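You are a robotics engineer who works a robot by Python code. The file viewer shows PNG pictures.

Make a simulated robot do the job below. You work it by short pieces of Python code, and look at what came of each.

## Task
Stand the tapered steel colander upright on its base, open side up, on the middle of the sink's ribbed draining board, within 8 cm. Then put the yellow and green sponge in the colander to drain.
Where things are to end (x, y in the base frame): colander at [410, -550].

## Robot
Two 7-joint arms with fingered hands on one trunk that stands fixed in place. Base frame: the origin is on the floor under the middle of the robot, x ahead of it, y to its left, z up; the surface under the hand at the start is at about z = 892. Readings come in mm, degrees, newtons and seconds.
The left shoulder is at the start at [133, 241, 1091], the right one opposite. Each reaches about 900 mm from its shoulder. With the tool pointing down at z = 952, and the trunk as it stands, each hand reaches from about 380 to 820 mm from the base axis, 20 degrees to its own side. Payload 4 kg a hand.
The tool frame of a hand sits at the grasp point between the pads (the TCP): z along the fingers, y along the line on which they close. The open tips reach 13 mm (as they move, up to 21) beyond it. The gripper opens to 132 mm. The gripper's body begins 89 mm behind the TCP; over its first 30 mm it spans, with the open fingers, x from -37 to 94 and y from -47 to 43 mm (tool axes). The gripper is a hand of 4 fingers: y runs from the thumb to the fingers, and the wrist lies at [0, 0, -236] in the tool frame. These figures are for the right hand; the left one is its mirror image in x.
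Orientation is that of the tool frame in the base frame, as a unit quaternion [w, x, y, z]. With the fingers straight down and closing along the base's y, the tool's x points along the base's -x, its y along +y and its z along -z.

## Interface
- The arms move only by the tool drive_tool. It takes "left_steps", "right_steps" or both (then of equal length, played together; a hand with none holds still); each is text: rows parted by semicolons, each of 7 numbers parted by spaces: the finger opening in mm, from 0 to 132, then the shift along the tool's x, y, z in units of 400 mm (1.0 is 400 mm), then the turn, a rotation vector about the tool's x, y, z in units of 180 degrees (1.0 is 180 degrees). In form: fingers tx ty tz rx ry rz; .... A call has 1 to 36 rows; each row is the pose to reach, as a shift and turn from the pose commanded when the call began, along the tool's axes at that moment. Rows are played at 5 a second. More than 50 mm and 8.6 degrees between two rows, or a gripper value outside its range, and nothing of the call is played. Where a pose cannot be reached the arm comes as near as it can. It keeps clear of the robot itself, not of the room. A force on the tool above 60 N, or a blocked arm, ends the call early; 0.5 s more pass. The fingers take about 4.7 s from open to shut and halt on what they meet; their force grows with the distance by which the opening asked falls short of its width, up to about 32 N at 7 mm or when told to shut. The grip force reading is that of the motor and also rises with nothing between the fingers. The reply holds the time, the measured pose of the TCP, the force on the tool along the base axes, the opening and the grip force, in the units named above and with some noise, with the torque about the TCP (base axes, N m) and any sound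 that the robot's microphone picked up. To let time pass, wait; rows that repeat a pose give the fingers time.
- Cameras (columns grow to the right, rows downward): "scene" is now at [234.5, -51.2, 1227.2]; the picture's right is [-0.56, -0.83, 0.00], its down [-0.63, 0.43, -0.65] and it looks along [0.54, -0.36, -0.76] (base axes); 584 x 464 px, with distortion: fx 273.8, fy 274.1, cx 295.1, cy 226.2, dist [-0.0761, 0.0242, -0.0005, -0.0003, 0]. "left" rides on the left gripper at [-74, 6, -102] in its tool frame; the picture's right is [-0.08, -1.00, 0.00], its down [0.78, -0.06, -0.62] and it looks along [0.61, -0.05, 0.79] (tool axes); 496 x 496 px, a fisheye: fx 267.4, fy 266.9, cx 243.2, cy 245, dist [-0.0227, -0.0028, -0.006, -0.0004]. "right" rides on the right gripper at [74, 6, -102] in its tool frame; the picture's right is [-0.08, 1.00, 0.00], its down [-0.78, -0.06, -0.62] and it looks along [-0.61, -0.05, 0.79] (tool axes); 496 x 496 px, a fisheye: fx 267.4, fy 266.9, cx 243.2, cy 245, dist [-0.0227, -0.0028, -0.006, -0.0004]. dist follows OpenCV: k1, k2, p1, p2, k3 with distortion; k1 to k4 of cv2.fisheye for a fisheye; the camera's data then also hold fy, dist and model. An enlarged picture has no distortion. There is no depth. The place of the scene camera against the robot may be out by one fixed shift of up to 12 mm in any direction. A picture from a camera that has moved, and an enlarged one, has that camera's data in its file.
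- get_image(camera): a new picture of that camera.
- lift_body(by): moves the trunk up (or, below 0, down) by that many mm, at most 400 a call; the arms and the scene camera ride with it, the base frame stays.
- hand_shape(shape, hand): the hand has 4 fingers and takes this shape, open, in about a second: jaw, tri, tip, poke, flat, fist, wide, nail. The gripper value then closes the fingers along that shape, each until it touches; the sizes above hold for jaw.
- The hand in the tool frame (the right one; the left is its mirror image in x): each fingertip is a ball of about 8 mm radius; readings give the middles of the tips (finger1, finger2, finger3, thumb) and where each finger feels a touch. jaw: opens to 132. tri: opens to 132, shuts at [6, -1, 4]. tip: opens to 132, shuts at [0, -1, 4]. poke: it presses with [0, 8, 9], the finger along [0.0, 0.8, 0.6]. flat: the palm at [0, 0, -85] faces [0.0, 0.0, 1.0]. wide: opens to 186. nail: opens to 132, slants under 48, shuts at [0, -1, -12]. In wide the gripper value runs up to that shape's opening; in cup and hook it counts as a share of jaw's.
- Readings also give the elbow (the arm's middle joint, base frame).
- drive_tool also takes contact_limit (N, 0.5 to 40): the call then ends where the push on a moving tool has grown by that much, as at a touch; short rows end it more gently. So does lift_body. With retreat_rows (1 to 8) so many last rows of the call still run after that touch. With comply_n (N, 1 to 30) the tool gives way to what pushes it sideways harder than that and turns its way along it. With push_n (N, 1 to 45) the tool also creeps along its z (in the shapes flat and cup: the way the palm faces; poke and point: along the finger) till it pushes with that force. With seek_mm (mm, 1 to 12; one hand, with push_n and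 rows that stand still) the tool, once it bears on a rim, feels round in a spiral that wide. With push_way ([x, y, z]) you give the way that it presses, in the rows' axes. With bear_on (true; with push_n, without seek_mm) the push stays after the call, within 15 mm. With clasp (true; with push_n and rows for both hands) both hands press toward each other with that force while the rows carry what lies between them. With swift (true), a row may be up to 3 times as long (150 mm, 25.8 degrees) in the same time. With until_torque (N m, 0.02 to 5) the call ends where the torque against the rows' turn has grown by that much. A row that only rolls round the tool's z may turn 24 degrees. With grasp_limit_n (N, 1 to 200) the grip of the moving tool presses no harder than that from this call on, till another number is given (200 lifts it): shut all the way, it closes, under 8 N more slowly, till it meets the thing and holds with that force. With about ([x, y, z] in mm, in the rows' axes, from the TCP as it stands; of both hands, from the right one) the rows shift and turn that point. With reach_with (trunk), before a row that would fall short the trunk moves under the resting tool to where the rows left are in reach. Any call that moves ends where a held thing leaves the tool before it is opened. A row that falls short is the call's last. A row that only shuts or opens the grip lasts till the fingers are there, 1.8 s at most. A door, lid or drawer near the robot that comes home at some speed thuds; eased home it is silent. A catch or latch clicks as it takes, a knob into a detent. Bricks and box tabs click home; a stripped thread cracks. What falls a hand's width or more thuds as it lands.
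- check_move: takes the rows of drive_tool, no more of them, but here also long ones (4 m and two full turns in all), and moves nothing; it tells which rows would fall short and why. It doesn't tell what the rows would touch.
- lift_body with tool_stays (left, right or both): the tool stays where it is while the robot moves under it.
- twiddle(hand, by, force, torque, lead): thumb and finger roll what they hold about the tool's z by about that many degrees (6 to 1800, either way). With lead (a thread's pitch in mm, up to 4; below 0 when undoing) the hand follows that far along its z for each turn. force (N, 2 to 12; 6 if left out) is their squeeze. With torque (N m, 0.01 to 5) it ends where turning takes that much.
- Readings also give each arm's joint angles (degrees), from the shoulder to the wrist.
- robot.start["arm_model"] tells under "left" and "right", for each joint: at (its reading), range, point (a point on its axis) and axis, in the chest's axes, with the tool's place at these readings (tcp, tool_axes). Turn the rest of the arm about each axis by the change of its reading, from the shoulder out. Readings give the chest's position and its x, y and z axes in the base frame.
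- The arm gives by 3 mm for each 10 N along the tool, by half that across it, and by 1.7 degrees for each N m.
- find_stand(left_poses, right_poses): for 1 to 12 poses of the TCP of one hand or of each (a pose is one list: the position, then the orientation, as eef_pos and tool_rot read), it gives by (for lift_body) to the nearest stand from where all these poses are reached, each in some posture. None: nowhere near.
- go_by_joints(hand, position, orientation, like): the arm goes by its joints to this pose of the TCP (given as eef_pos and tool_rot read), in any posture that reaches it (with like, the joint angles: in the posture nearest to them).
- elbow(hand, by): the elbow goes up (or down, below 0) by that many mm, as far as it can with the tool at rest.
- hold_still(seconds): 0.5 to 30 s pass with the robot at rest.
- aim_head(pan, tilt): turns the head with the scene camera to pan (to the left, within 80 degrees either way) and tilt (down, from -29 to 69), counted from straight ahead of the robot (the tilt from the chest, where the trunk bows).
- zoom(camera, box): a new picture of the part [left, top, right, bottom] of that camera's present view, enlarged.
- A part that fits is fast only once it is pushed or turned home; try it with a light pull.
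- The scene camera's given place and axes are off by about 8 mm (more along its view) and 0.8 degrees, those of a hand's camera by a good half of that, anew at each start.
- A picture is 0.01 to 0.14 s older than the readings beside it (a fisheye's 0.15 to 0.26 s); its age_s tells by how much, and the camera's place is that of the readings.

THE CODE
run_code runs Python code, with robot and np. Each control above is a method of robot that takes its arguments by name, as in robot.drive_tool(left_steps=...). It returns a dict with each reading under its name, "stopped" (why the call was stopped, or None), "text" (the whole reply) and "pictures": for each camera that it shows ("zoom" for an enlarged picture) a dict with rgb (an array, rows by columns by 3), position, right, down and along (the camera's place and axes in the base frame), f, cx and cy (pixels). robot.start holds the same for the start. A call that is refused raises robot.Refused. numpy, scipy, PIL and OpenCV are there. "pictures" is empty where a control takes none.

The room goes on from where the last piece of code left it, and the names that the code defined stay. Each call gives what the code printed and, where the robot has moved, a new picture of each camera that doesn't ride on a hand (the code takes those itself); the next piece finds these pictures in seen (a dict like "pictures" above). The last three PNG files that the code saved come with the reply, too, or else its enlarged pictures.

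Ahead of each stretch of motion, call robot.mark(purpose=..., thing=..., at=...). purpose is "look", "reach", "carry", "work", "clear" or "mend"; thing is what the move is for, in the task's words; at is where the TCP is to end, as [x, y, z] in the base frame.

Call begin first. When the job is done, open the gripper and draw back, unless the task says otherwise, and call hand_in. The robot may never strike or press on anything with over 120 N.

Request:
begin()

```text
The code runs in /workdir/runs/start0.
clock: 0.0
left_eef_pos: [460.5, -24.6, 1180.1]
left_tool_rot: [0.0, 0.0, 1.0, 0.0]
left_ft_force: [-0.6, 0.0, -0.3]
left_torque: [0.02, 0.01, 0.0]
left_gripper_width: 131.8
left_grip_force: 0.0
left_shape: jaw
left_fingertips: [[-24.0, 74.5, 5.0], [-0.1, 74.1, 5.1], [23.3, 74.0, 4.8], [-0.8, -75.3, 4.1]]
left_joint angles: [154.4, 10.1, 89.1, 83.9, 134.3, 100.9, -12.1]
left_elbow: [374.9, 269.3, 1336.3]
right_eef_pos: [448.0, -453.2, 1143.2]
right_tool_rot: [-0.001, 0.0, 1.0, 0.0]
right_ft_force: [0.1, -0.5, 0.0]
right_torque: [0.02, -0.02, -0.05]
right_gripper_width: 131.6
right_grip_force: 0.1
right_shape: jaw
right_fingertips: [[22.7, 74.1, 5.4], [0.4, 74.2, 4.2], [-23.8, 74.2, 5.0], [0.1, -75.0, 3.9]]
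right_joint angles: [169.6, -17.0, -67.3, 98.7, 33.4, -85.5, -156.8]
right_elbow: [306.5, -164.3, 1377.5]
trunk travel left (down, up): [-108.0, 243.0]
chest position: [113.4, -0.3, 1097.3]
chest axes: [[0.9464, 0.0, -0.323], [0.0, 1.0, 0.0], [0.323, 0.0, 0.9464]]
head pan, tilt: [-34.0, 49.8]
at 0 s; pictures: scene
```

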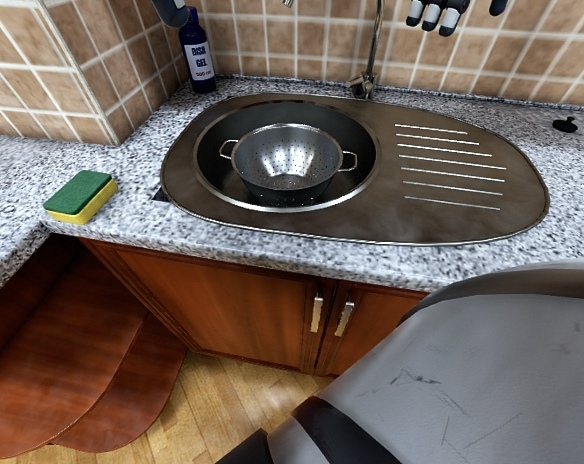

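```python
from PIL import Image
import cv2, json
print(robot.start.keys())
p=robot.start['pictures']['scene']
print({k:v for k,v in p.items() if k!='rgb'})
z1=robot.zoom(camera='scene',box=[200,90,380,230])
print(z1['text'])
z1=z1['pictures']['zoom']; print({k:v for k,v in z1.items() if k!='rgb'}, z1['rgb'].shape)
Image.fromarray(z1['rgb']).save('z1.png')
L0=robot.get_image(camera='left')['pictures']['left']
R0=robot.get_image(camera='right')['pictures']['right']
print({k:v for k,v in L0.items() if k!='rgb'})
print({k:v for k,v in R0.items() if k!='rgb'})
Image.fromarray(L0['rgb']).resize((992,992),Image.LANCZOS).save('L0.png')
Image.fromarray(R0['rgb']).resize((992,992),Image.LANCZOS).save('R0.png')
print(robot.start['arm_model'])
```

```text
dict_keys(['stopped', 'text', 'clock', 'left_eef_pos', 'left_tool_rot', 'left_ft_force', 'left_torque', 'left_gripper_width', 'left_grip_force', 'left_shape', 'left_fingertips', 'left_joint angles', 'left_elbow', 'right_eef_pos', 'right_tool_rot', 'right_ft_force', 'right_torque', 'right_gripper_width', 'right_grip_force', 'right_shape', 'right_fingertips', 'right_joint angles', 'right_elbow', 'trunk travel left (down, up)', 'chest position', 'chest axes', 'head pan, tilt', 'pictures', 'arm_model'])
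{'position': array([ 234.5,  -51.2, 1227.2]), 'right': array([-0.5586, -0.8294,  0.    ]), 'down': array([-0.6337,  0.4268, -0.6452]), 'along': array([ 0.5351, -0.3604, -0.764 ]), 'f': 273.8, 'cx': 295.1, 'cy': 226.2, 'fy': 274.1, 'dist': array([-0.0761,  0.0242, -0.0005, -0.0003,  0.    ]), 'model': 'radial', 'age_s': 0.024}
3.16 times; it has an f, cx and cy of its own
{'position': array([ 234.5,  -51.2, 1227.2]), 'right': array([-0.5586, -0.8294,  0.    ]), 'down': array([-0.6337,  0.4268, -0.6452]), 'along': array([ 0.5351, -0.3604, -0.764 ]), 'f': 866.5, 'cx': 308.6, 'cy': 445.7, 'age_s': 0.024} (462, 584, 3)
{'position': array([ 533.5,  -18.4, 1281.8]), 'right': array([ 7.80e-02, -9.97e-01,  9.00e-04]), 'down': array([-0.785 , -0.0608,  0.6164]), 'along': array([-0.6145, -0.0488, -0.7874]), 'f': 267.4, 'cx': 243.2, 'cy': 245.0, 'fy': 266.9, 'dist': array([-0.0227, -0.0028, -0.006 , -0.0004]), 'model': 'fisheye', 'age_s': 0.203}
{'position': array([ 374.8, -447.5, 1245.4]), 'right': array([ 7.80e-02,  9.97e-01, -9.00e-04]), 'down': array([ 0.785 , -0.0608,  0.6165]), 'along': array([ 0.6146, -0.0488, -0.7874]), 'f': 267.4, 'cx': 243.2, 'cy': 245.0, 'fy': 266.9, 'dist': array([-0.0227, -0.0028, -0.006 , -0.0004]), 'model': 'fisheye', 'age_s': 0.191}
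{'left': {'at': [154.38, 10.1, 89.12, 83.86, 134.33, 100.88, -12.14], 'range': [[-66.0, 170.0], [-23.0, 147.0], [-147.0, 147.0], [2.0, 144.0], [-164.0, 164.0], [-115.0, 115.0], [-172.0, 172.0]], 'point': [[20.0, 170.2, 0.0], [20.0, 241.2, 0.0], [63.8, 259.2, 91.4], [168.9, 271.4, 309.3], [195.1, 182.6, 360.5], [224.1, -24.2, 413.4], [241.9, -24.2, 361.4]], 'axis': [[0.0, -1.0, 0.0], [-0.9017, 0.0, 0.4324], [-0.4257, -0.1754, -0.8877], [0.9004, 0.0152, -0.4348], [-0.1347, 0.96, -0.2455], [0.9251, 0.2106, 0.3158], [-0.3231, 0.0001, 0.9464]], 'slides': [False, False, False, False, False, False, False], 'tcp': [300.5, -24.2, 189.7], 'tool_axes': [[-0.9464, -0.0003, -0.3231], [-0.0002, 1.0, -0.0002], [0.3231, -0.0001, -0.9464]]}, 'right': {'at': [169.6, -17.04, -67.3, 98.67, 33.45, -85.47, -156.78], 'range': [[-66.0, 170.0], [-23.0, 147.0], [-147.0, 147.0], [2.0, 144.0], [-164.0, 164.0], [-115.0, 115.0], [-172.0, 172.0]], 'point': [[20.0, -170.2, 0.0], [20.0, -241.2, 0.0], [37.8, -211.0, 96.8], [92.3, -167.5, 328.7], [139.7, -255.6, 363.2], [225.4, -452.9, 374.4], [243.1, -452.9, 322.4]], 'axis': [[0.0, -1.0, 0.0], [0.9836, 0.0, -0.1806], [0.1727, 0.293, 0.9404], [0.887, 0.3689, -0.2778], [0.3974, -0.9162, 0.0522], [-0.8698, -0.3942, -0.2969], [0.323, 0.0, -0.9464]], 'slides': [False, False, False, False, False, False, False], 'tcp': [301.7, -452.9, 150.7], 'tool_axes': [[-0.9464, 0.0, -0.323], [0.0, 1.0, 0.0], [0.323, 0.0, -0.9464]]}}
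at 0 s; pictures: z1.png, L0.png, R0.png
```

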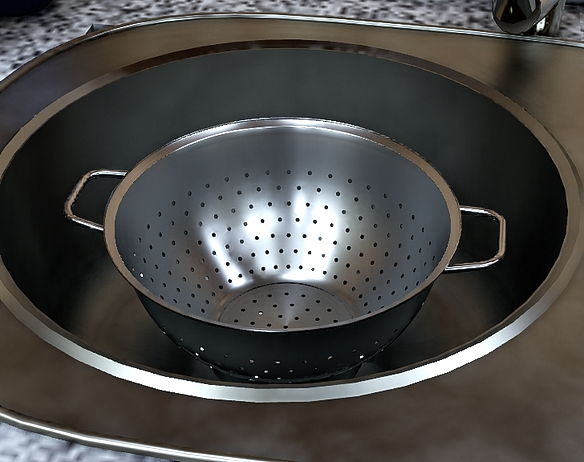

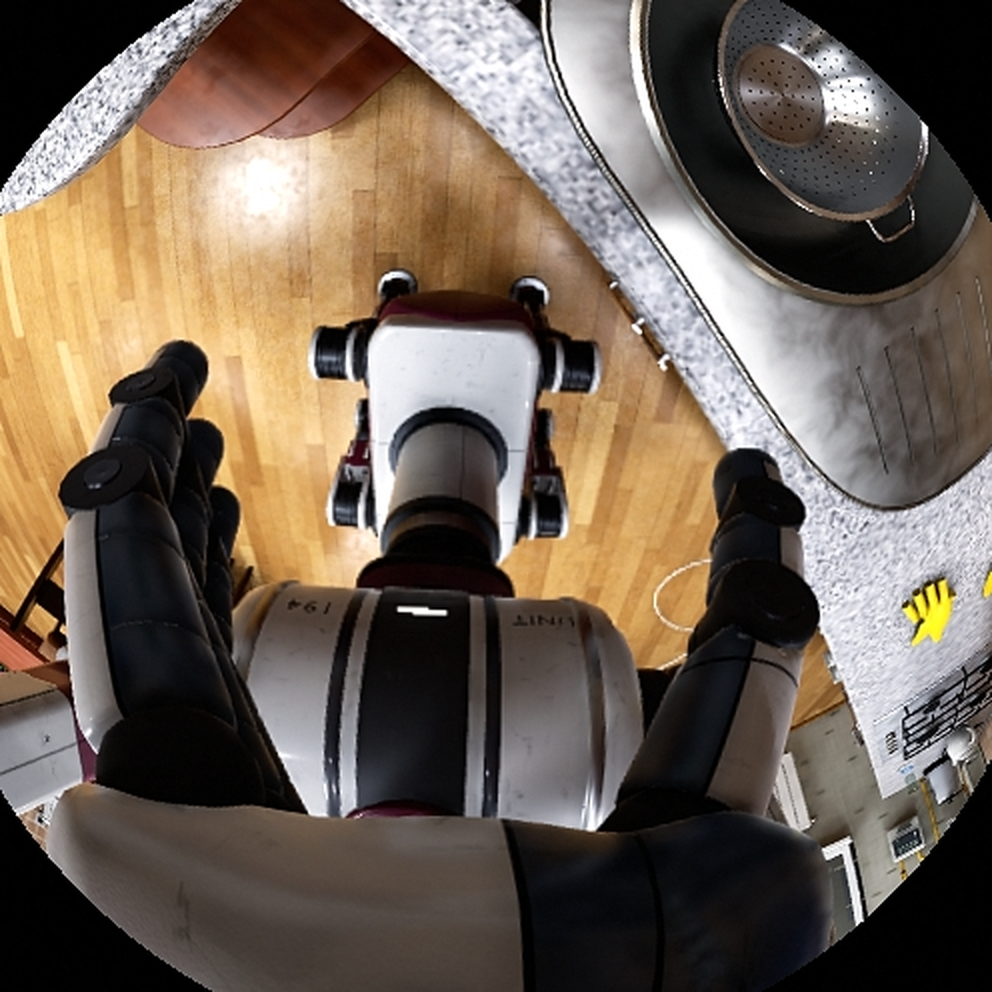

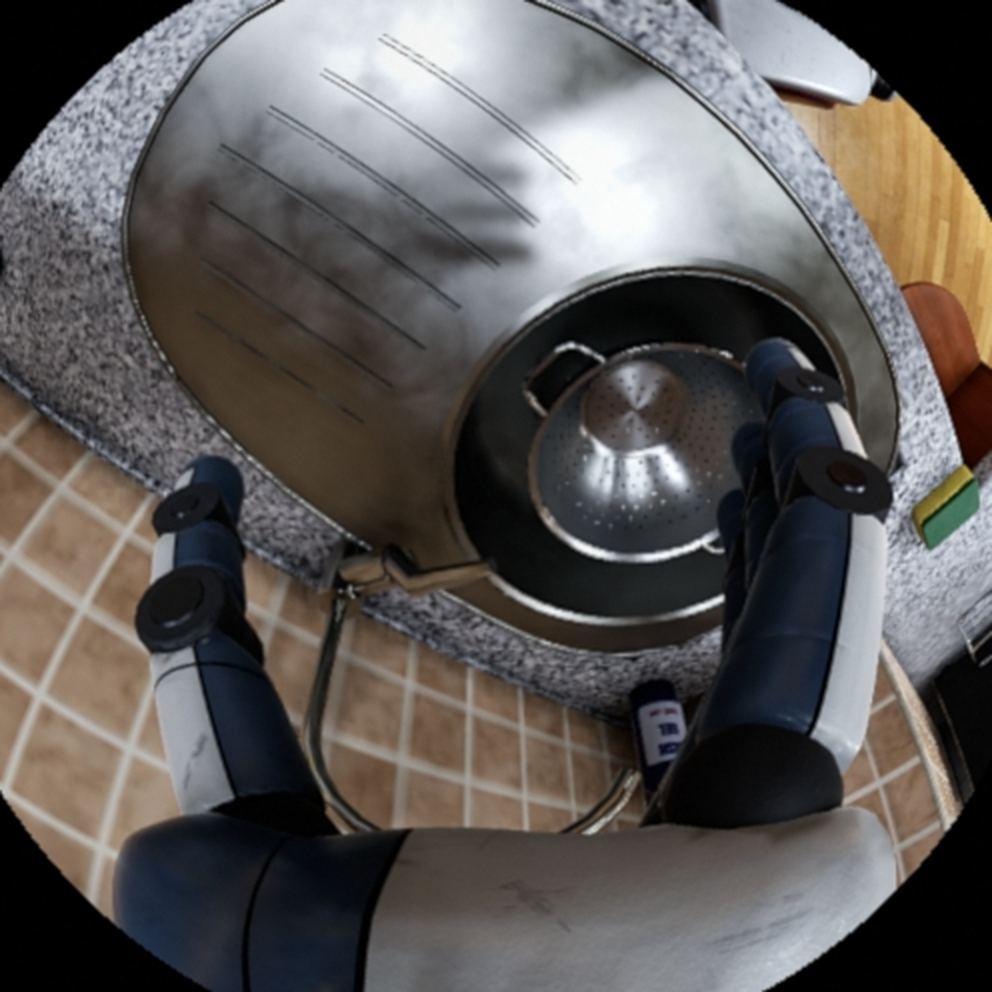

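```python
from scipy.spatial.transform import Rotation as Rot
from scipy.optimize import least_squares
np.set_printoptions(precision=1,suppress=True)
S0=robot.get_image(camera='scene')['pictures']['scene']
def Rcam(p): return np.array([p['right'],p['down'],p['along']])
def Kof(p): return np.array([[p['f'],0,p['cx']],[0,p.get('fy',p['f']),p['cy']],[0,0,1.]])
def proj(p,X):
    X=np.atleast_2d(np.array(X,float)); c=(X-p['position'])@Rcam(p).T
    m=p.get('model')
    if m=='fisheye':
        r=np.hypot(c[:,0],c[:,1]); th=np.arctan2(r,c[:,2]); k=p['dist']
        td=th*(1+k[0]*th**2+k[1]*th**4+k[2]*th**6+k[3]*th**8)
        return np.c_[p['cx']+p['f']*td*c[:,0]/r, p['cy']+p['fy']*td*c[:,1]/r]
    d=np.array(p['dist'],float) if m=='radial' else np.zeros(5)
    return cv2.projectPoints(c.reshape(-1,1,3),np.zeros(3),np.zeros(3),Kof(p),d)[0].reshape(-1,2)
def ray(p,uv):
    uv=np.array(uv,float).reshape(-1,1,2); m=p.get('model')
    if m=='fisheye': n=cv2.fisheye.undistortPoints(uv,Kof(p),np.array(p['dist'],float)).reshape(-1,2)
    else: n=cv2.undistortPoints(uv,Kof(p),np.array(p['dist'],float) if m=='radial' else np.zeros(5)).reshape(-1,2)
    d=np.c_[n,np.ones(len(n))]@Rcam(p)
    return d/np.linalg.norm(d,axis=1,keepdims=True)
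def onz(p,uv,z):
    d=ray(p,uv); t=(z-p['position'][2])/d[:,2]
    return p['position']+d*t[:,None]
def tri(obs):
    A=np.zeros((3,3));b=np.zeros(3)
    for p,uv in obs:
        d=ray(p,uv)[0];M=np.eye(3)-np.outer(d,d);A+=M;b+=M@p['position']
    X=np.linalg.solve(A,b)
    return X,[round(float(np.linalg.norm(np.cross(X-p['position'],ray(p,uv)[0]))),1) for p,uv in obs]
def zoom(cam,box,name=None,scale=1):
    z=robot.zoom(camera=cam,box=box)['pictures']['zoom']
    if name:
        im=Image.fromarray(z['rgb'])
        if scale!=1: im=im.resize((int(im.width*scale),int(im.height*scale)),Image.LANCZOS)
        im.save(name)
    return z
zL=zoom('left',[340,0,480,140],'zL.png',2)
zR=zoom('right',[245,150,395,300],'zR.png',2)
zS=zoom('scene',[30,155,130,235],'zS.png',2)
for z in (zL,zR,zS): print({k:v for k,v in z.items() if k!='rgb'}, z['rgb'].shape)
```

```text
{'position': array([ 533.5,  -18.4, 1281.8]), 'right': array([ 0.1, -1. ,  0. ]), 'down': array([-0.8, -0.1,  0.6]), 'along': array([-0.6, -0. , -0.8]), 'f': 285.0, 'cx': -115.5, 'cy': 611.0, 'age_s': 0.203} (496, 496, 3)
{'position': array([ 374.8, -447.5, 1245.4]), 'right': array([ 0.1,  1. , -0. ]), 'down': array([ 0.8, -0.1,  0.6]), 'along': array([ 0.6, -0. , -0.8]), 'f': 733.8, 'cx': -5.0, 'cy': 317.3, 'age_s': 0.191} (496, 496, 3)
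{'position': array([ 234.5,  -51.2, 1227.2]), 'right': array([-0.6, -0.8,  0. ]), 'down': array([-0.6,  0.4, -0.6]), 'along': array([ 0.5, -0.4, -0.8]), 'f': 1443.6, 'cx': 1476.7, 'cy': 403.8, 'age_s': 0.024} (462, 584, 3)
at 0 s; pictures: zL.png, zR.png, zS.png
```

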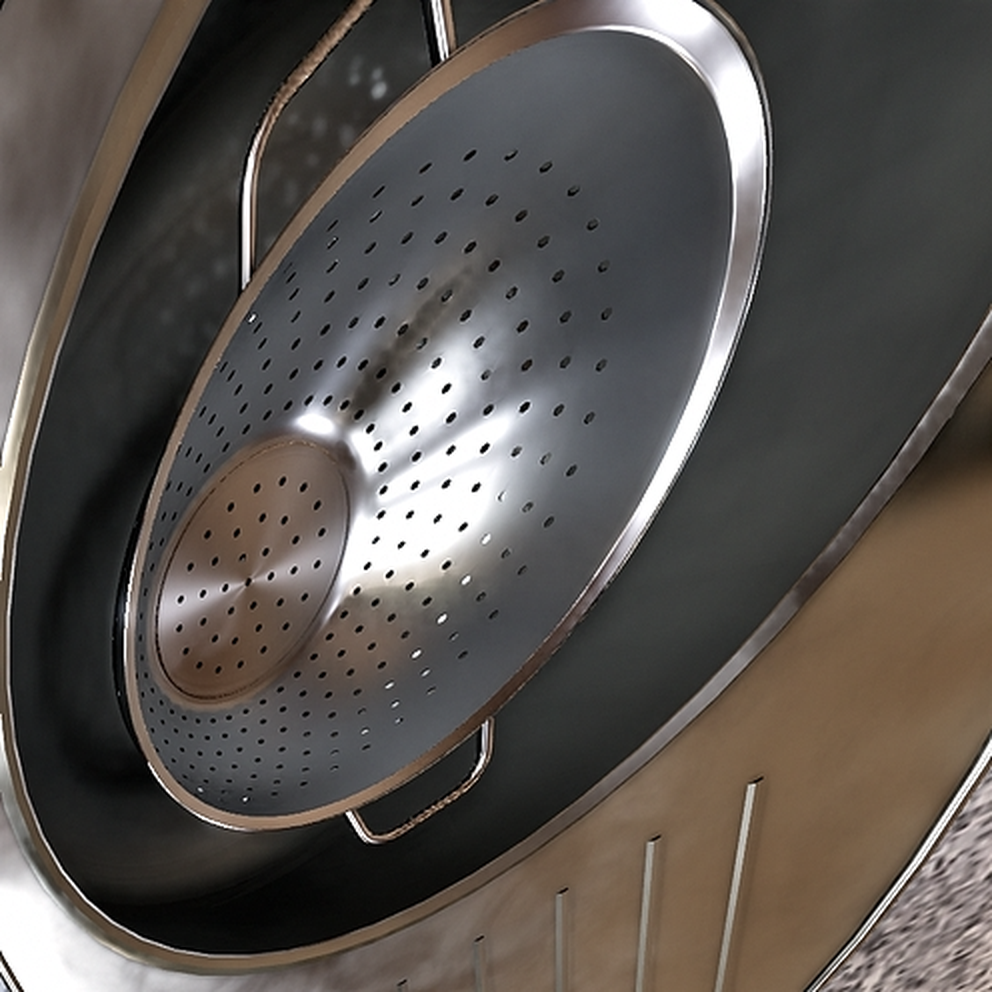

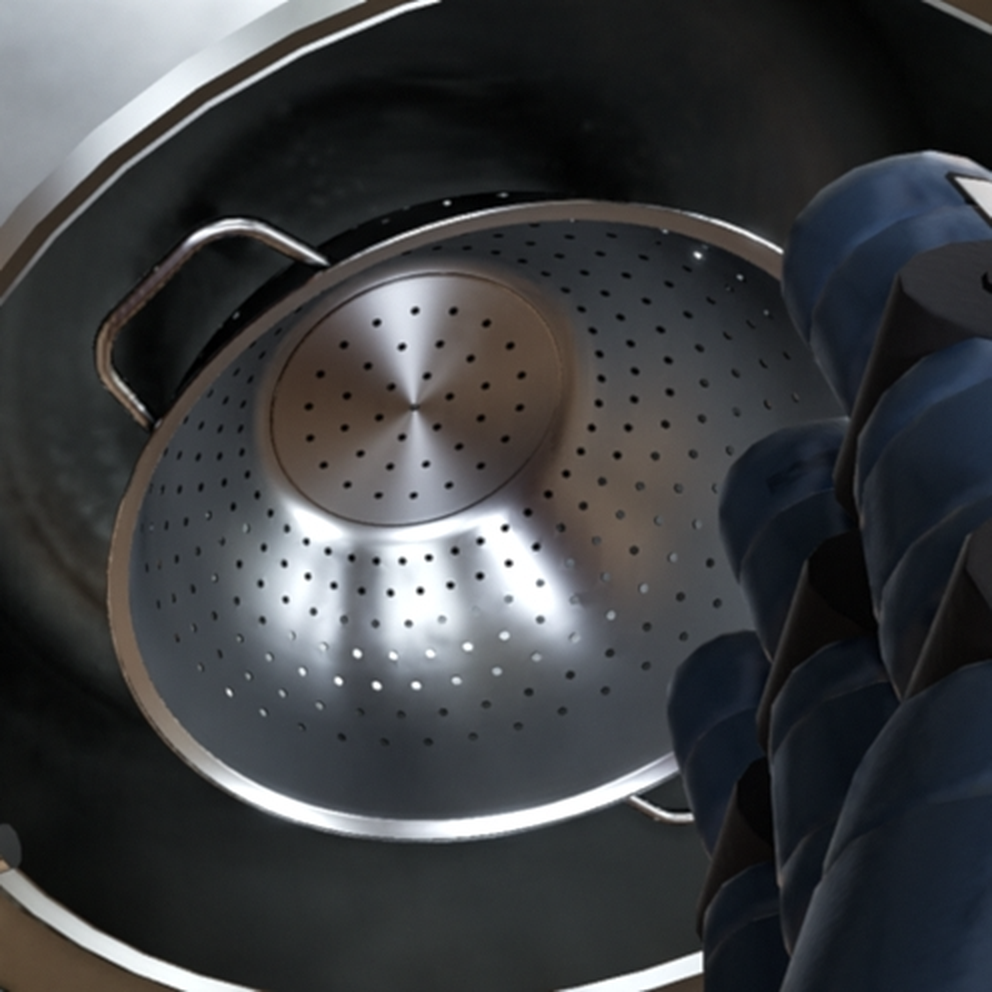

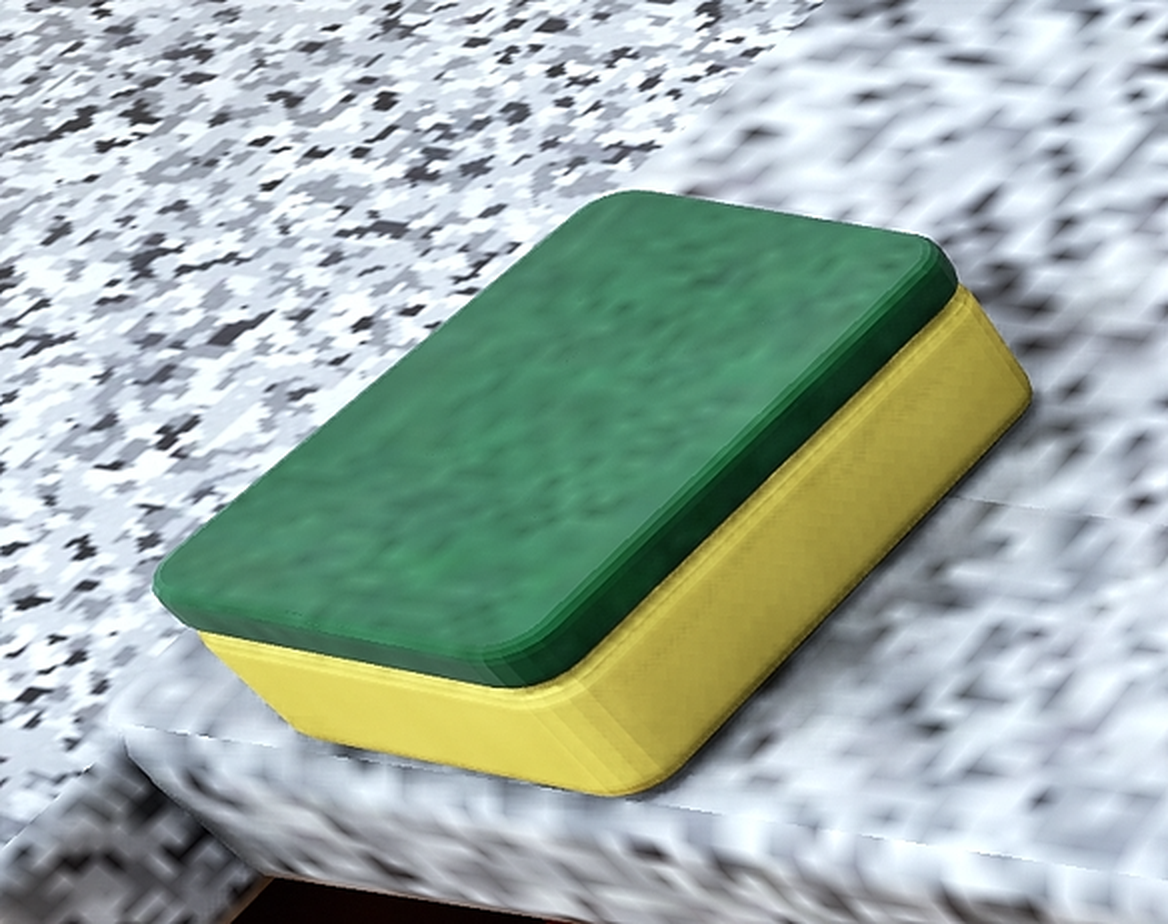

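```python
h=lambda pts: (np.array(pts,float)+0.5)/2-0.5
obs=[(z1,np.array([(104,228),(462,225),(290,118),(282,332),(127,173),(443,270),(458,206)])),
(zL,h([(772,150),(125,640),(250,831),(242,293),(450,60),(490,715),(350,812),(640,540)])),
(zR,h([(108,600),(400,840),(590,200),(330,265),(157,425),(630,797),(780,250),(200,770)]))]
def res(x,obs):
    return np.concatenate([np.linalg.norm(onz(p,uv,x[2])[:,:2]-x[:2],axis=1)-x[3] for p,uv in obs])
r=least_squares(res,[550,-250,880,100],args=(obs,)); print(r.x, r.fun)
r2=least_squares(res,[550,-250,880,100],args=(obs[1:],)); print(r2.x, r2.fun)
print('bottom centre',tri([(zL,h([(248,581)])),(zR,h([(414,407)]))]))
print('handle R roots',tri([(zL,h([(352,813)])),(zR,h([(327,264)])),(z1,[(445,269)])]),tri([(zL,h([(487,718)])),(zR,h([(153,425)])),(z1,[(460,209)])]))
print('handle R corners',tri([(zL,h([(375,840)])),(zR,h([(230,224)])),(z1,[(498,262)])]),tri([(zL,h([(483,772)])),(zR,h([(102,345)])),(z1,[(501,215)])]))
print('handle L roots',tri([(zL,h([(246,285)])),(z1,[(103,228)])]),tri([(zL,h([(443,58)])),(z1,[(127,173)]),(zR,h([(632,799)]))]))
# sink bowl
obs2=[(z1,np.array([(290,402),(300,40),(2,160),(583,225),(100,370),(500,345)])),(zR,h([(0,238),(170,70),(320,0)])),(zL,h([(250,975),(600,800),(990,350),(175,0),(0,530)]))]
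r3=least_squares(res,[550,-250,890,180],args=(obs2,)); print(r3.x, r3.fun)
print('ribs',onz(S0,[(396,125),(467,133),(399,155),(504,168),(405,197),(500,209)],892))
print('sponge bottom',onz(zS,h([(305,738),(640,800),(1035,400)]),892))
for zz in (915,920,925): print('sponge top',onz(zS,h([(140,590),(520,660),(945,240),(610,180)]),zz))
zR2=zoom('right',[430,210,496,290],'zR2.png',2)
zS2=zoom('scene',[250,0,450,130],'zS2.png',2)
zR3=zoom('right',[130,250,350,440],'zR3.png',2)
```

```text
[ 652.  -308.3  878.7  119.1] [ -2.3   3.7  17.2 -11.6   6.6  -2.8   5.1 -12.2   8.4   2.8   4.9  -1.6
  -9.9  -1.8 -12.6   5.2  -3.9   1.7   5.8   6.5  -7.8  -2.1   0.7]
[ 654.8 -309.   866.   121.1] [-5.1  2.3  3.5 -0.6 -3.9 -2.   2.5 -2.8  2.2  3.8 -2.5 -0.4  0.8  2.6
 -3.1  3. ]
bottom centre (array([ 655.1, -309.6,  758.1]), [3.5, 3.5])
handle R roots (array([ 546.8, -367. ,  874.2]), [7.8, 3.8, 7.3]) (array([ 592. , -414.6,  873.4]), [9.8, 3.0, 8.3])
handle R corners (array([ 533.5, -394.4,  874.2]), [10.3, 2.7, 9.4]) (array([ 567.7, -429.3,  875.6]), [9.0, 4.0, 9.4])
handle L roots (array([ 696.6, -196.5,  888.3]), [6.6, 6.6]) (array([ 755.8, -246.8,  874.4]), [9.0, 8.1, 4.0])
[ 653.5 -307.5  903.9  193.6] [ -4.7  18.   -4.3   2.3  -6.   -1.1   7.3   8.9   5.    1.9 -12.8 -20.
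   0.9   4.5]
ribs [[ 597.  -586.9  892. ]
 [ 480.9 -706.6  892. ]
 [ 509.3 -498.6  892. ]
 [ 358.9 -652.5  892. ]
 [ 416.1 -410.2  892. ]
 [ 300.3 -530.9  892. ]]
sponge bottom [[710.6 123.6 892. ]
 [667.5  82.1 892. ]
 [730.7  13.8 892. ]]
sponge top [[726.6 130.2 915. ]
 [678.1  84.2 915. ]
 [748.3  13.8 915. ]
 [798.4  59.  915. ]]
sponge top [[718.7 127.3 920. ]
 [671.   82.  920. ]
 [740.1  12.8 920. ]
 [789.4  57.2 920. ]]
sponge top [[710.8 124.4 925. ]
 [663.9  79.8 925. ]
 [731.9  11.8 925. ]
 [780.3  55.4 925. ]]
at 0 s; pictures: zR2.png, zS2.png, zR3.png
```

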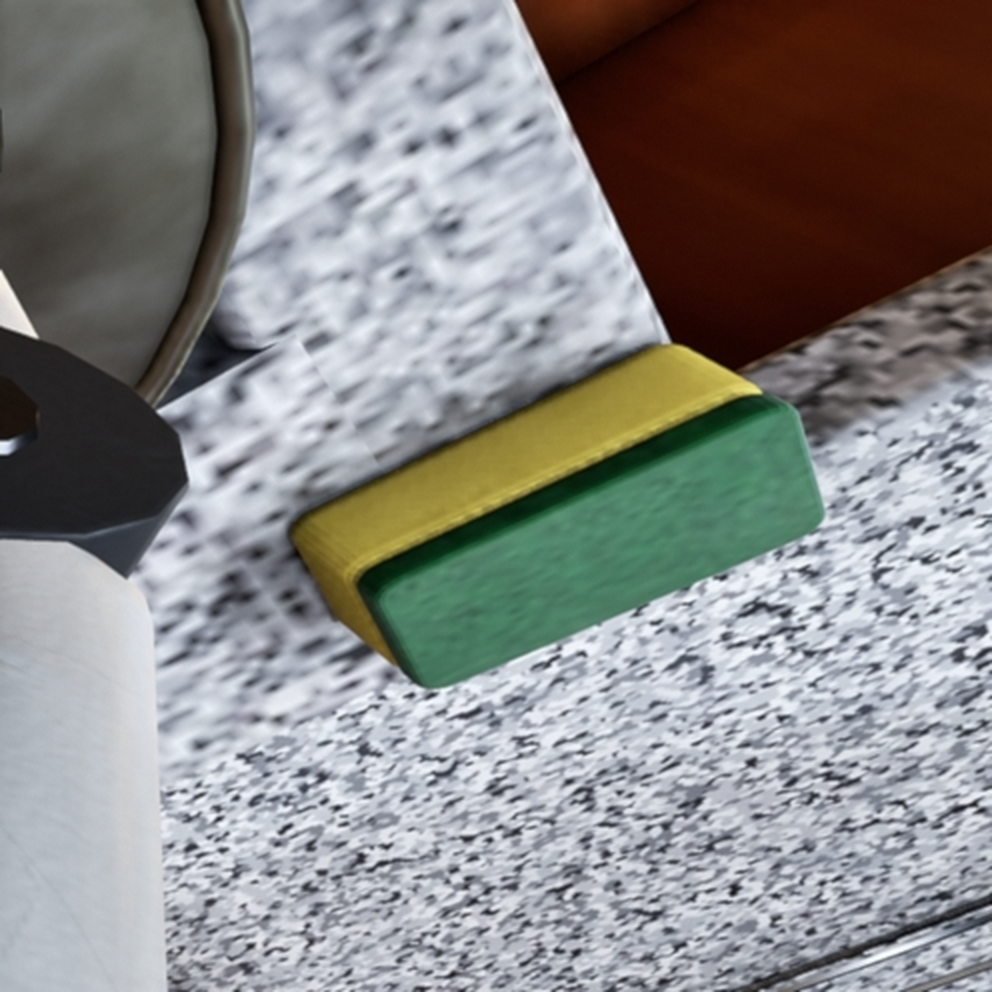

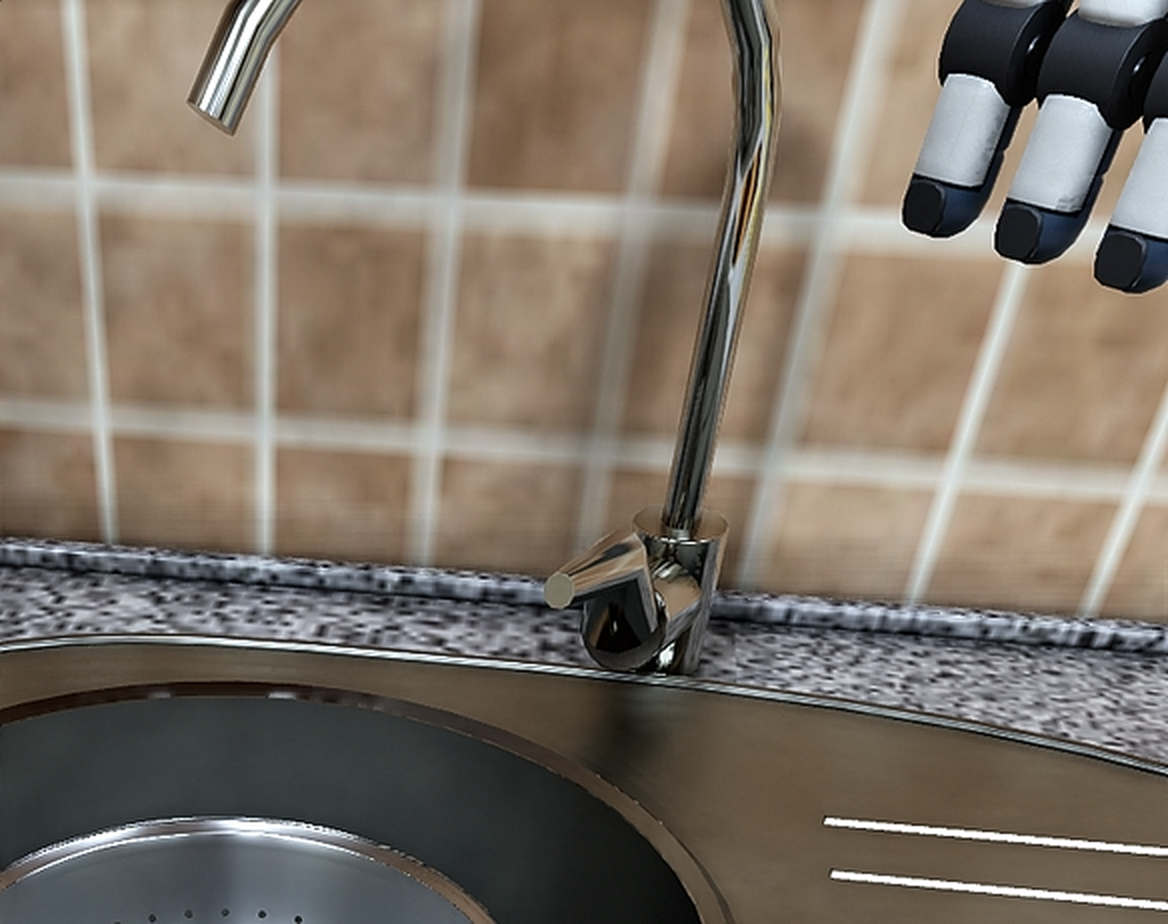

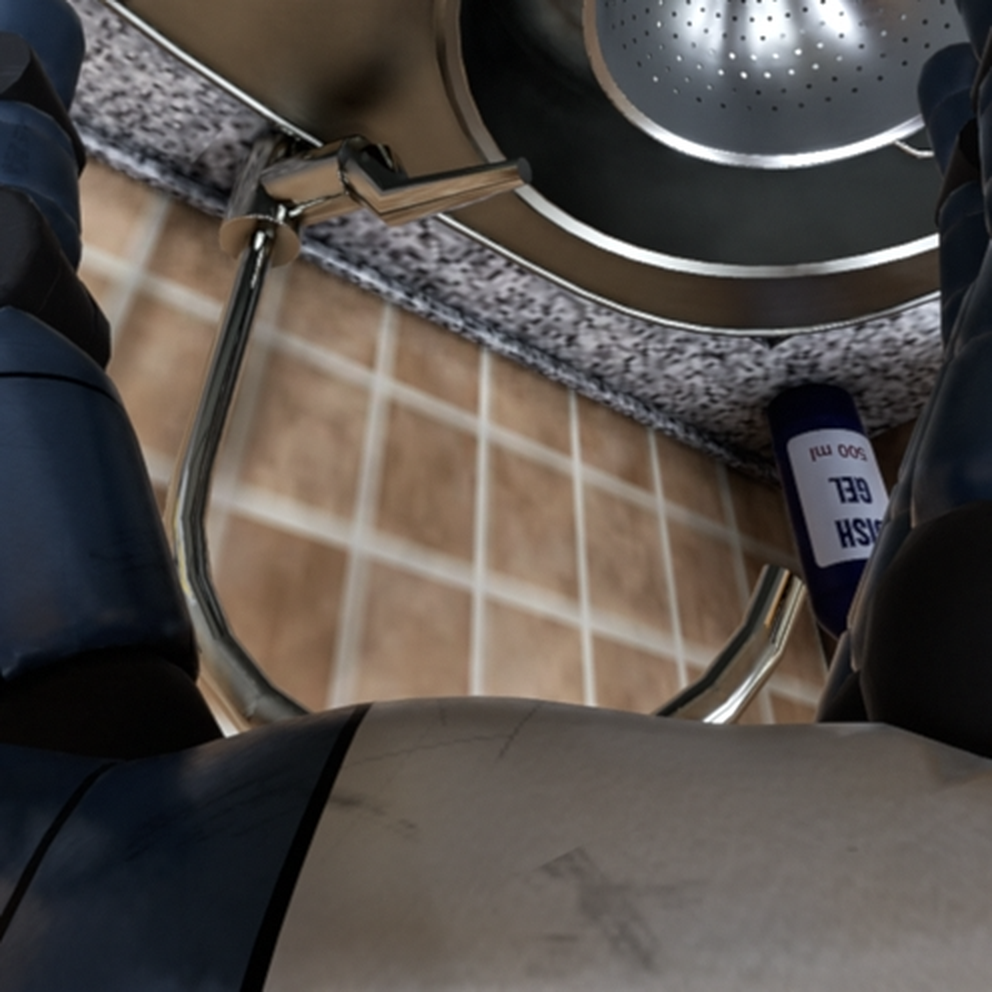

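```python
print('spout',tri([(zS2,h([(212,118)])),(zR3,h([(785,572)]))]))
print('lever',tri([(zS2,h([(558,590)])),(zR3,h([(524,170)]))]))
print('tapbase',tri([(zS2,h([(680,525)])),(zR3,h([(260,235)]))]))
print('sponge top corners',tri([(zS,h([(930,245)])),(zR2,h([(375,590)]))]),tri([(zS,h([(620,192)])),(zR2,h([(428,686)]))]),tri([(zS,h([(157,580)])),(zR2,h([(822,520)]))]),tri([(zS,h([(505,648)])),(zR2,h([(790,408)]))]))
zS3=zoom('scene',[380,100,540,230],'zS3.png',2)
zR4=zoom('right',[80,0,310,230],'zR4.png',2)
zL2=zoom('left',[400,120,496,260],'zL2.png',2)
```

```text
spout (array([ 735.9, -373.9, 1117.5]), [7.4, 7.4])
lever (array([ 646.4, -462.4,  992.1]), [6.0, 6.0])
tapbase (array([ 714.2, -598.3,  964.2]), [8.0, 8.0])
sponge top corners (array([716.1,  11.1, 928.8]), [5.1, 5.1]) (array([758.5,  50.4, 929. ]), [5.0, 5.0]) (array([696.8, 116.5, 929.2]), [4.6, 4.6]) (array([654.5,  77. , 929.5]), [4.0, 4.0])
at 0 s; pictures: zS3.png, zR4.png, zL2.png
```

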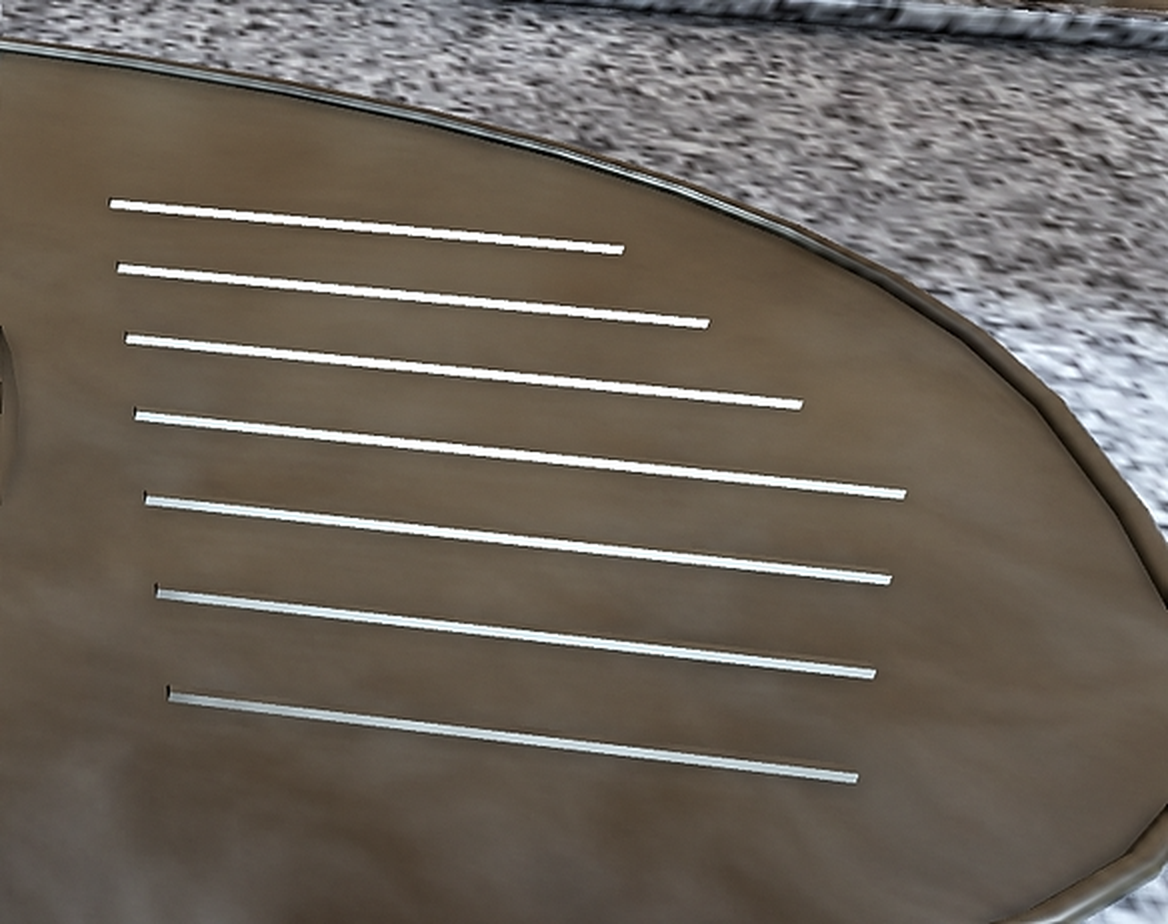

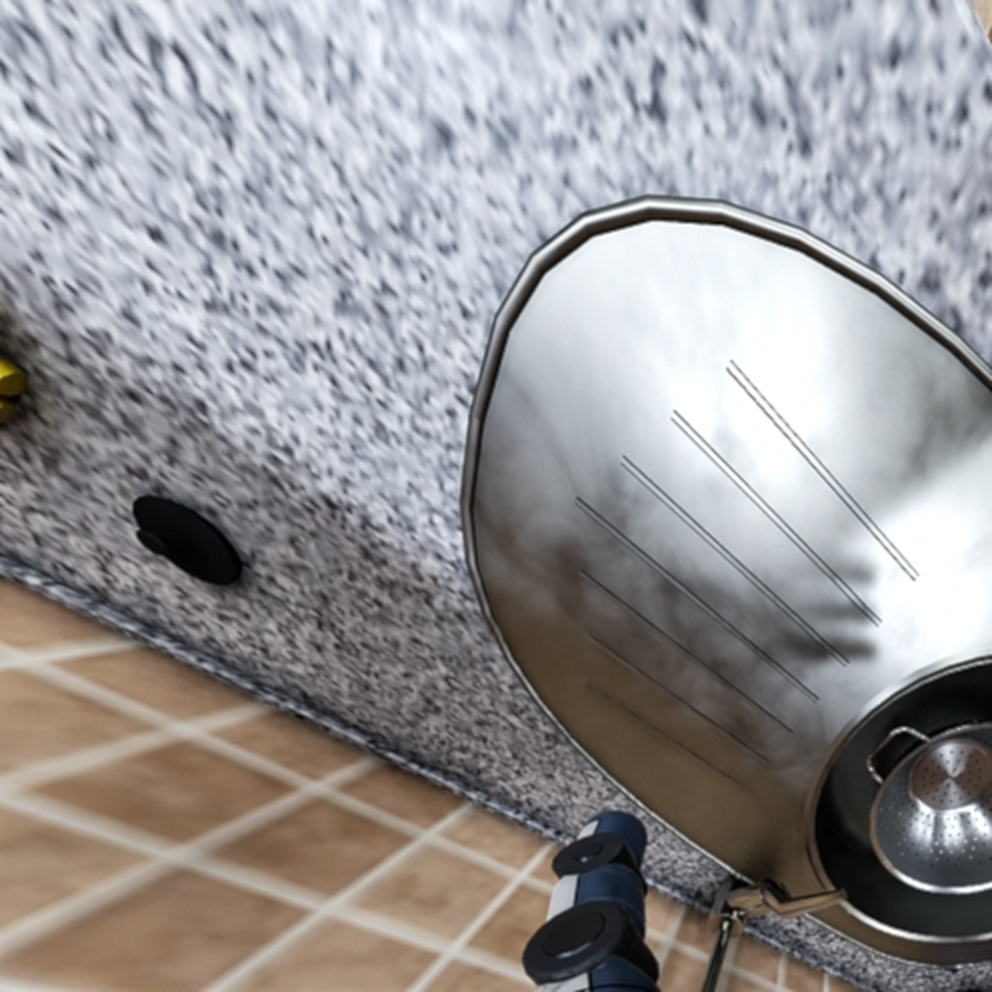

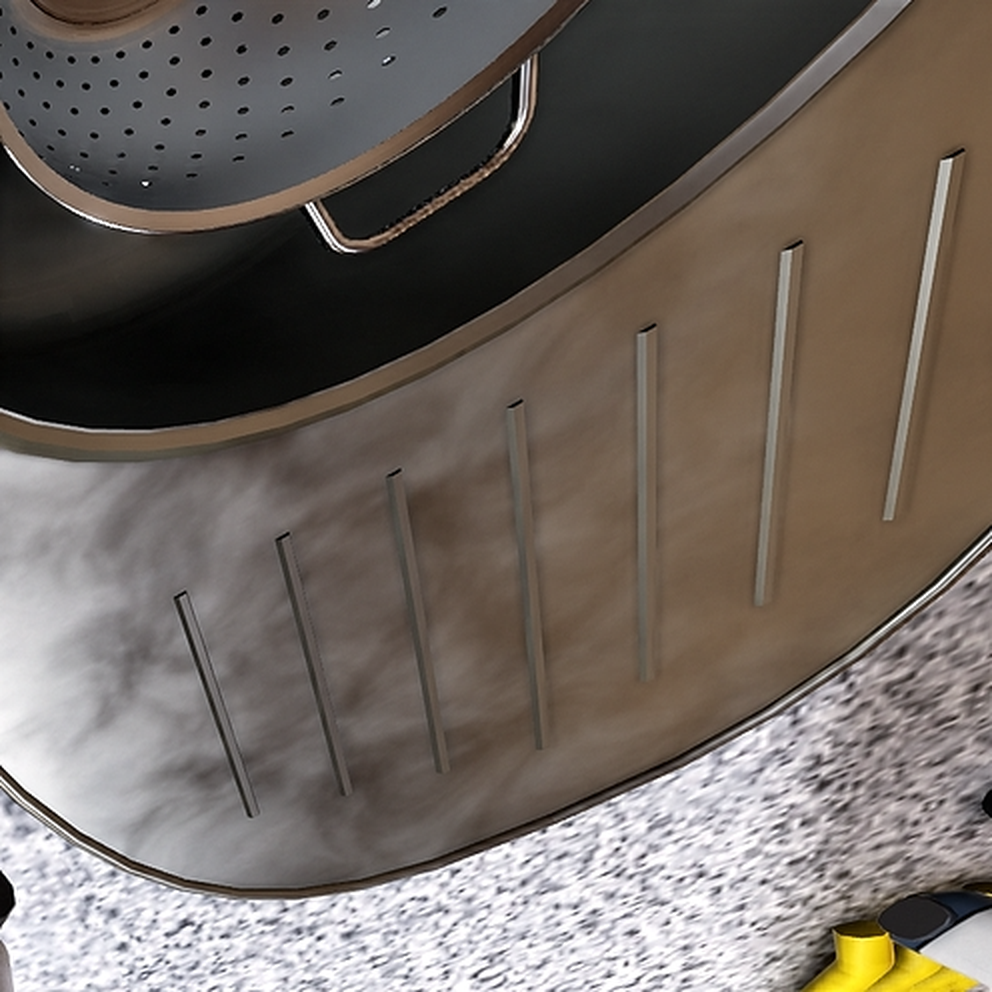

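```python
H=lambda u,v: h([(u,v)])[0]
sA=[(110,203),(118,268),(126,339),(135,413),(145,498),(156,591),(168,693)]
sB=[(623,249),(709,323),(802,404),(906,493),(891,579),(875,673),(857,777)]
lA=[(953,153),(792,246),(647,329),(515,404),(393,474),(282,537),(181,596)]
lB=[(889,519),(760,604),(646,680),(541,748),(443,771),(346,794),(253,815)]
rA={6:(916,578),5:(879,624),4:(847,663),3:(817,699),2:(791,732)}
rB={6:(730,364),5:(673,413),4:(624,459),3:(578,500),2:(583,573)}
tracks=[]
for i in range(7):
    for s,l,r_ in ((sA,lA,rA),(sB,lB,rB)):
        t=[('scene',zS3,H(*s[i])),('left',zL2,H(*l[i]))]
        if i in r_: t.append(('right',zR4,H(*r_[i])))
        tracks.append(t)
tracks+=[[('left',zL,H(248,581)),('right',zR,H(414,407))],
[('left',zL,H(375,840)),('right',zR,H(230,224)),('scene',z1,(498,262))],
[('left',zL,H(483,772)),('right',zR,H(102,345)),('scene',z1,(501,215))],
[('scene',zS2,H(212,118)),('right',zR3,H(785,572))],
[('scene',zS2,H(558,590)),('right',zR3,H(524,170))],
[('scene',zS2,H(680,525)),('right',zR3,H(260,235))],
[('scene',zS,H(930,245)),('right',zR2,H(375,590))],
[('scene',zS,H(620,192)),('right',zR2,H(428,686))],
[('scene',zS,H(157,580)),('right',zR2,H(822,520))],
[('scene',zS,H(505,648)),('right',zR2,H(790,408))]]
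cams=['scene','left','right']
def corr(p,e):
    q=dict(p); Rc=Rcam(p); q['position']=p['position']+Rc.T@e[:3]
    Rn=Rot.from_rotvec(np.radians(e[3:])).as_matrix()@Rc
    q['right'],q['down'],q['along']=Rn; return q
X0=np.array([tri([(p,uv) for c,p,uv in t])[0] for t in tracks])
def ba(x):
    E=dict(zip(cams,x[:18].reshape(3,6))); X=x[18:].reshape(-1,3); out=[]
    for k,(t,P) in enumerate(zip(tracks,X)):
        for c,p,uv in t:
            q=corr(p,E[c]); d=ray(q,uv)[0]
            out+=list(np.cross(P-q['position'],d)/(0.7 if k<15 else 1.5))
    for c in cams:
        s=1 if c=='scene' else 0.55
        out+=list(E[c][:3]/(7*s if c=='scene' else 3))+list(E[c][3:]/(0.55*s))
    out+=list((X[:14,2]-X[:14,2].mean())/0.5)
    out.append((X[:14,2].mean()-893)/3)
    return np.array(out)
r=least_squares(ba,np.r_[np.zeros(18),X0.ravel()])
E=dict(zip(cams,r.x[:18].reshape(3,6))); X=r.x[18:].reshape(-1,3)
np.set_printoptions(precision=2)
print(E,r.cost); print(X)
obsc=[(corr(p,E[c]),uv) for (p,uv),c in zip(obs,cams)]
rr=least_squares(res,[550,-250,880,100],args=(obsc,)); print(rr.x, rr.fun)
print('fingers',2*proj(corr(zS2,E['scene']),[(425,-379,1138),(448,-379,1139),(472,-379,1138)]),2*proj(zS2,[(425,-379,1138),(448,-379,1139),(472,-379,1138)]))
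```

```text
{'scene': array([-3.85, 11.29,  3.74,  0.26, -0.13, -0.47]), 'left': array([ 3.13,  0.01, -1.63, -0.03, -0.2 ,  0.02]), 'right': array([ 1.75,  0.2 , -1.59, -0.07, -0.11,  0.12])} 10.96379400020529
[[ 576.59 -557.96  892.17]
 [ 461.62 -672.49  892.3 ]
 [ 547.67 -529.88  892.18]
 [ 421.83 -656.05  892.22]
 [ 519.01 -502.05  892.07]
 [ 382.53 -639.49  892.23]
 [ 490.48 -474.09  892.16]
 [ 342.5  -622.92  892.14]
 [ 461.71 -445.49  892.28]
 [ 325.34 -583.36  892.18]
 [ 433.55 -417.75  892.18]
 [ 307.78 -544.18  892.13]
 [ 404.87 -389.71  892.34]
 [ 290.79 -504.19  892.17]
 [ 653.43 -309.25  764.91]
 [ 533.46 -394.29  866.84]
 [ 568.18 -429.79  867.93]
 [ 736.05 -371.59 1110.54]
 [ 650.5  -462.16  979.76]
 [ 722.01 -603.78  949.06]
 [ 714.01   16.55  923.14]
 [ 756.05   55.28  923.91]
 [ 693.5   121.06  925.  ]
 [ 651.54   82.18  924.84]]
[ 652.73 -309.56  870.29  119.94] [-1.22  1.01 -0.66  0.22 -0.3   0.68 -0.35 -0.4  -0.05  0.35 -0.03 -1.18
 -1.78  0.54 -0.23  0.06  1.55 -0.4   0.23 -0.05  2.07 -0.26  0.17]
fingers [[1151.12  232.94]
 [1049.88  200.01]
 [ 948.8   180.91]] [[1130.39  323.62]
 [1031.92  287.78]
 [ 933.56  265.26]]
at 0 s; pictures: none, as the robot has not moved
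```

```python
C0=np.array([652.9,-309.5])
cS=lambda p:corr(p,E['scene']); cL=lambda p:corr(p,E['left']); cR=lambda p:corr(p,E['right'])
def ring(ob,x0=(830,95)):
    f=lambda x: res([C0[0],C0[1],x[0],x[1]],ob)
    r=least_squares(f,x0); return r.x, np.abs(r.fun).max()
print('top holes',ring([(cL(zL),h([(471,155),(510,155),(545,166),(574,189),(593,224),(604,266),(607,313),(601,365),(589,417),(572,470),(549,521),(426,167),(379,190)])),(cR(zR),h([(229,692),(263,712),(302,727),(342,737),(385,742),(429,742),(473,736),(518,726),(562,711),(605,690),(646,665)]))]))
print('2nd holes',ring([(cL(zL),h([(458,194),(492,199),(521,215),(544,241),(559,275),(566,317),(566,362),(559,410),(546,458)])),(cR(zR),h([(283,693),(319,705),(359,712),(401,714),(443,712),(486,704),(528,692),(570,674),(610,652)]))]))
print('inner rim',ring([(cL(zL),h([(733,180),(610,32),(134,630),(250,815),(620,535),(350,178)])),(cR(zR),h([(131,600),(400,820),(580,220)]))]))
print('bottom disc',ring([(cL(zL),h([(351,500),(157,620),(290,440),(210,702)])),(cR(zR),h([(272,410),(562,380),(440,273),(400,525)]))],(765,45)))
bo=[(cS(z1),np.array([(290,385),(300,50),(100,352),(500,325),(565,215)])),(cR(zR),h([(0,298),(200,112),(430,5),(560,988),(700,950),(100,955)])),(cL(zL),h([(250,953),(600,775),(990,312),(208,0),(14,600)]))]
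r3=least_squares(res,[650,-300,890,180],args=(bo,)); print('bowl inner',r3.x, r3.fun)
r3=least_squares(res,[650,-300,890,180],args=([(c(p),uv) for (p,uv),c in zip(obs2,(cS,cR,cL))],)); print('bowl outer',r3.x, r3.fun)
def Rq(q): return Rot.from_quat([q[1],q[2],q[3],q[0]]).as_matrix()
def qR(R):
    q=Rot.from_matrix(R).as_quat(); return [float(q[3]),float(q[0]),float(q[1]),float(q[2])]
st=robot.start
Rt=Rq(st['right_tool_rot']); Pt=np.array(st['right_eef_pos'])
for nm,uv,x in (('f pip',(846,478),34),('f dip',(808,387),33),('f tip',(778,368),23),('t pip',(180,608),11),('t dip',(183,508),10),('t tip',(212,485),0),('f base',(752,790),34)):
    d=Rt.T@ray(cR(R0),H(*uv))[0]; o=Rt.T@(cR(R0)['position']-Pt); print(nm,o+d*(x-o[0])/d[0])
zS4=zoom('scene',[235,165,345,220],'zS4.png',2)
zS5=zoom('scene',[0,0,260,200],'zS5.png',2)
```

```text
top holes (array([833.44, 105.63]), np.float64(1.3837942998207353))
2nd holes (array([822.9 , 100.92]), np.float64(1.2546809984748108))
inner rim (array([866.67, 113.02]), np.float64(1.6958580960144616))
bottom disc (array([766.1 ,  53.12]), np.float64(1.9238829730756137))
bowl inner [ 660.24 -313.12  887.26  187.78] [ 0.23 -2.34  0.11  2.32 -0.85 -2.18 -0.86  0.17 -0.02  2.25  5.92  3.78
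 -1.93 -1.84 -3.42 -1.35]
bowl outer [ 650.75 -309.35  893.77  194.22] [ 1.97  4.28 -3.21 -1.52  1.71  1.71 -0.42  1.27 -2.16  0.4  -1.74 -0.99
  0.51 -1.8 ]
f pip [ 34.    54.15 -54.08]
f dip [ 33.    63.68 -25.56]
f tip [23.   73.9   3.12]
t pip [ 11.   -52.38 -51.65]
t dip [ 10.   -66.94 -21.31]
t tip [  0.   -73.14   0.91]
f base [ 34.    25.21 -92.02]
at 0 s; pictures: zS4.png, zS5.png
```

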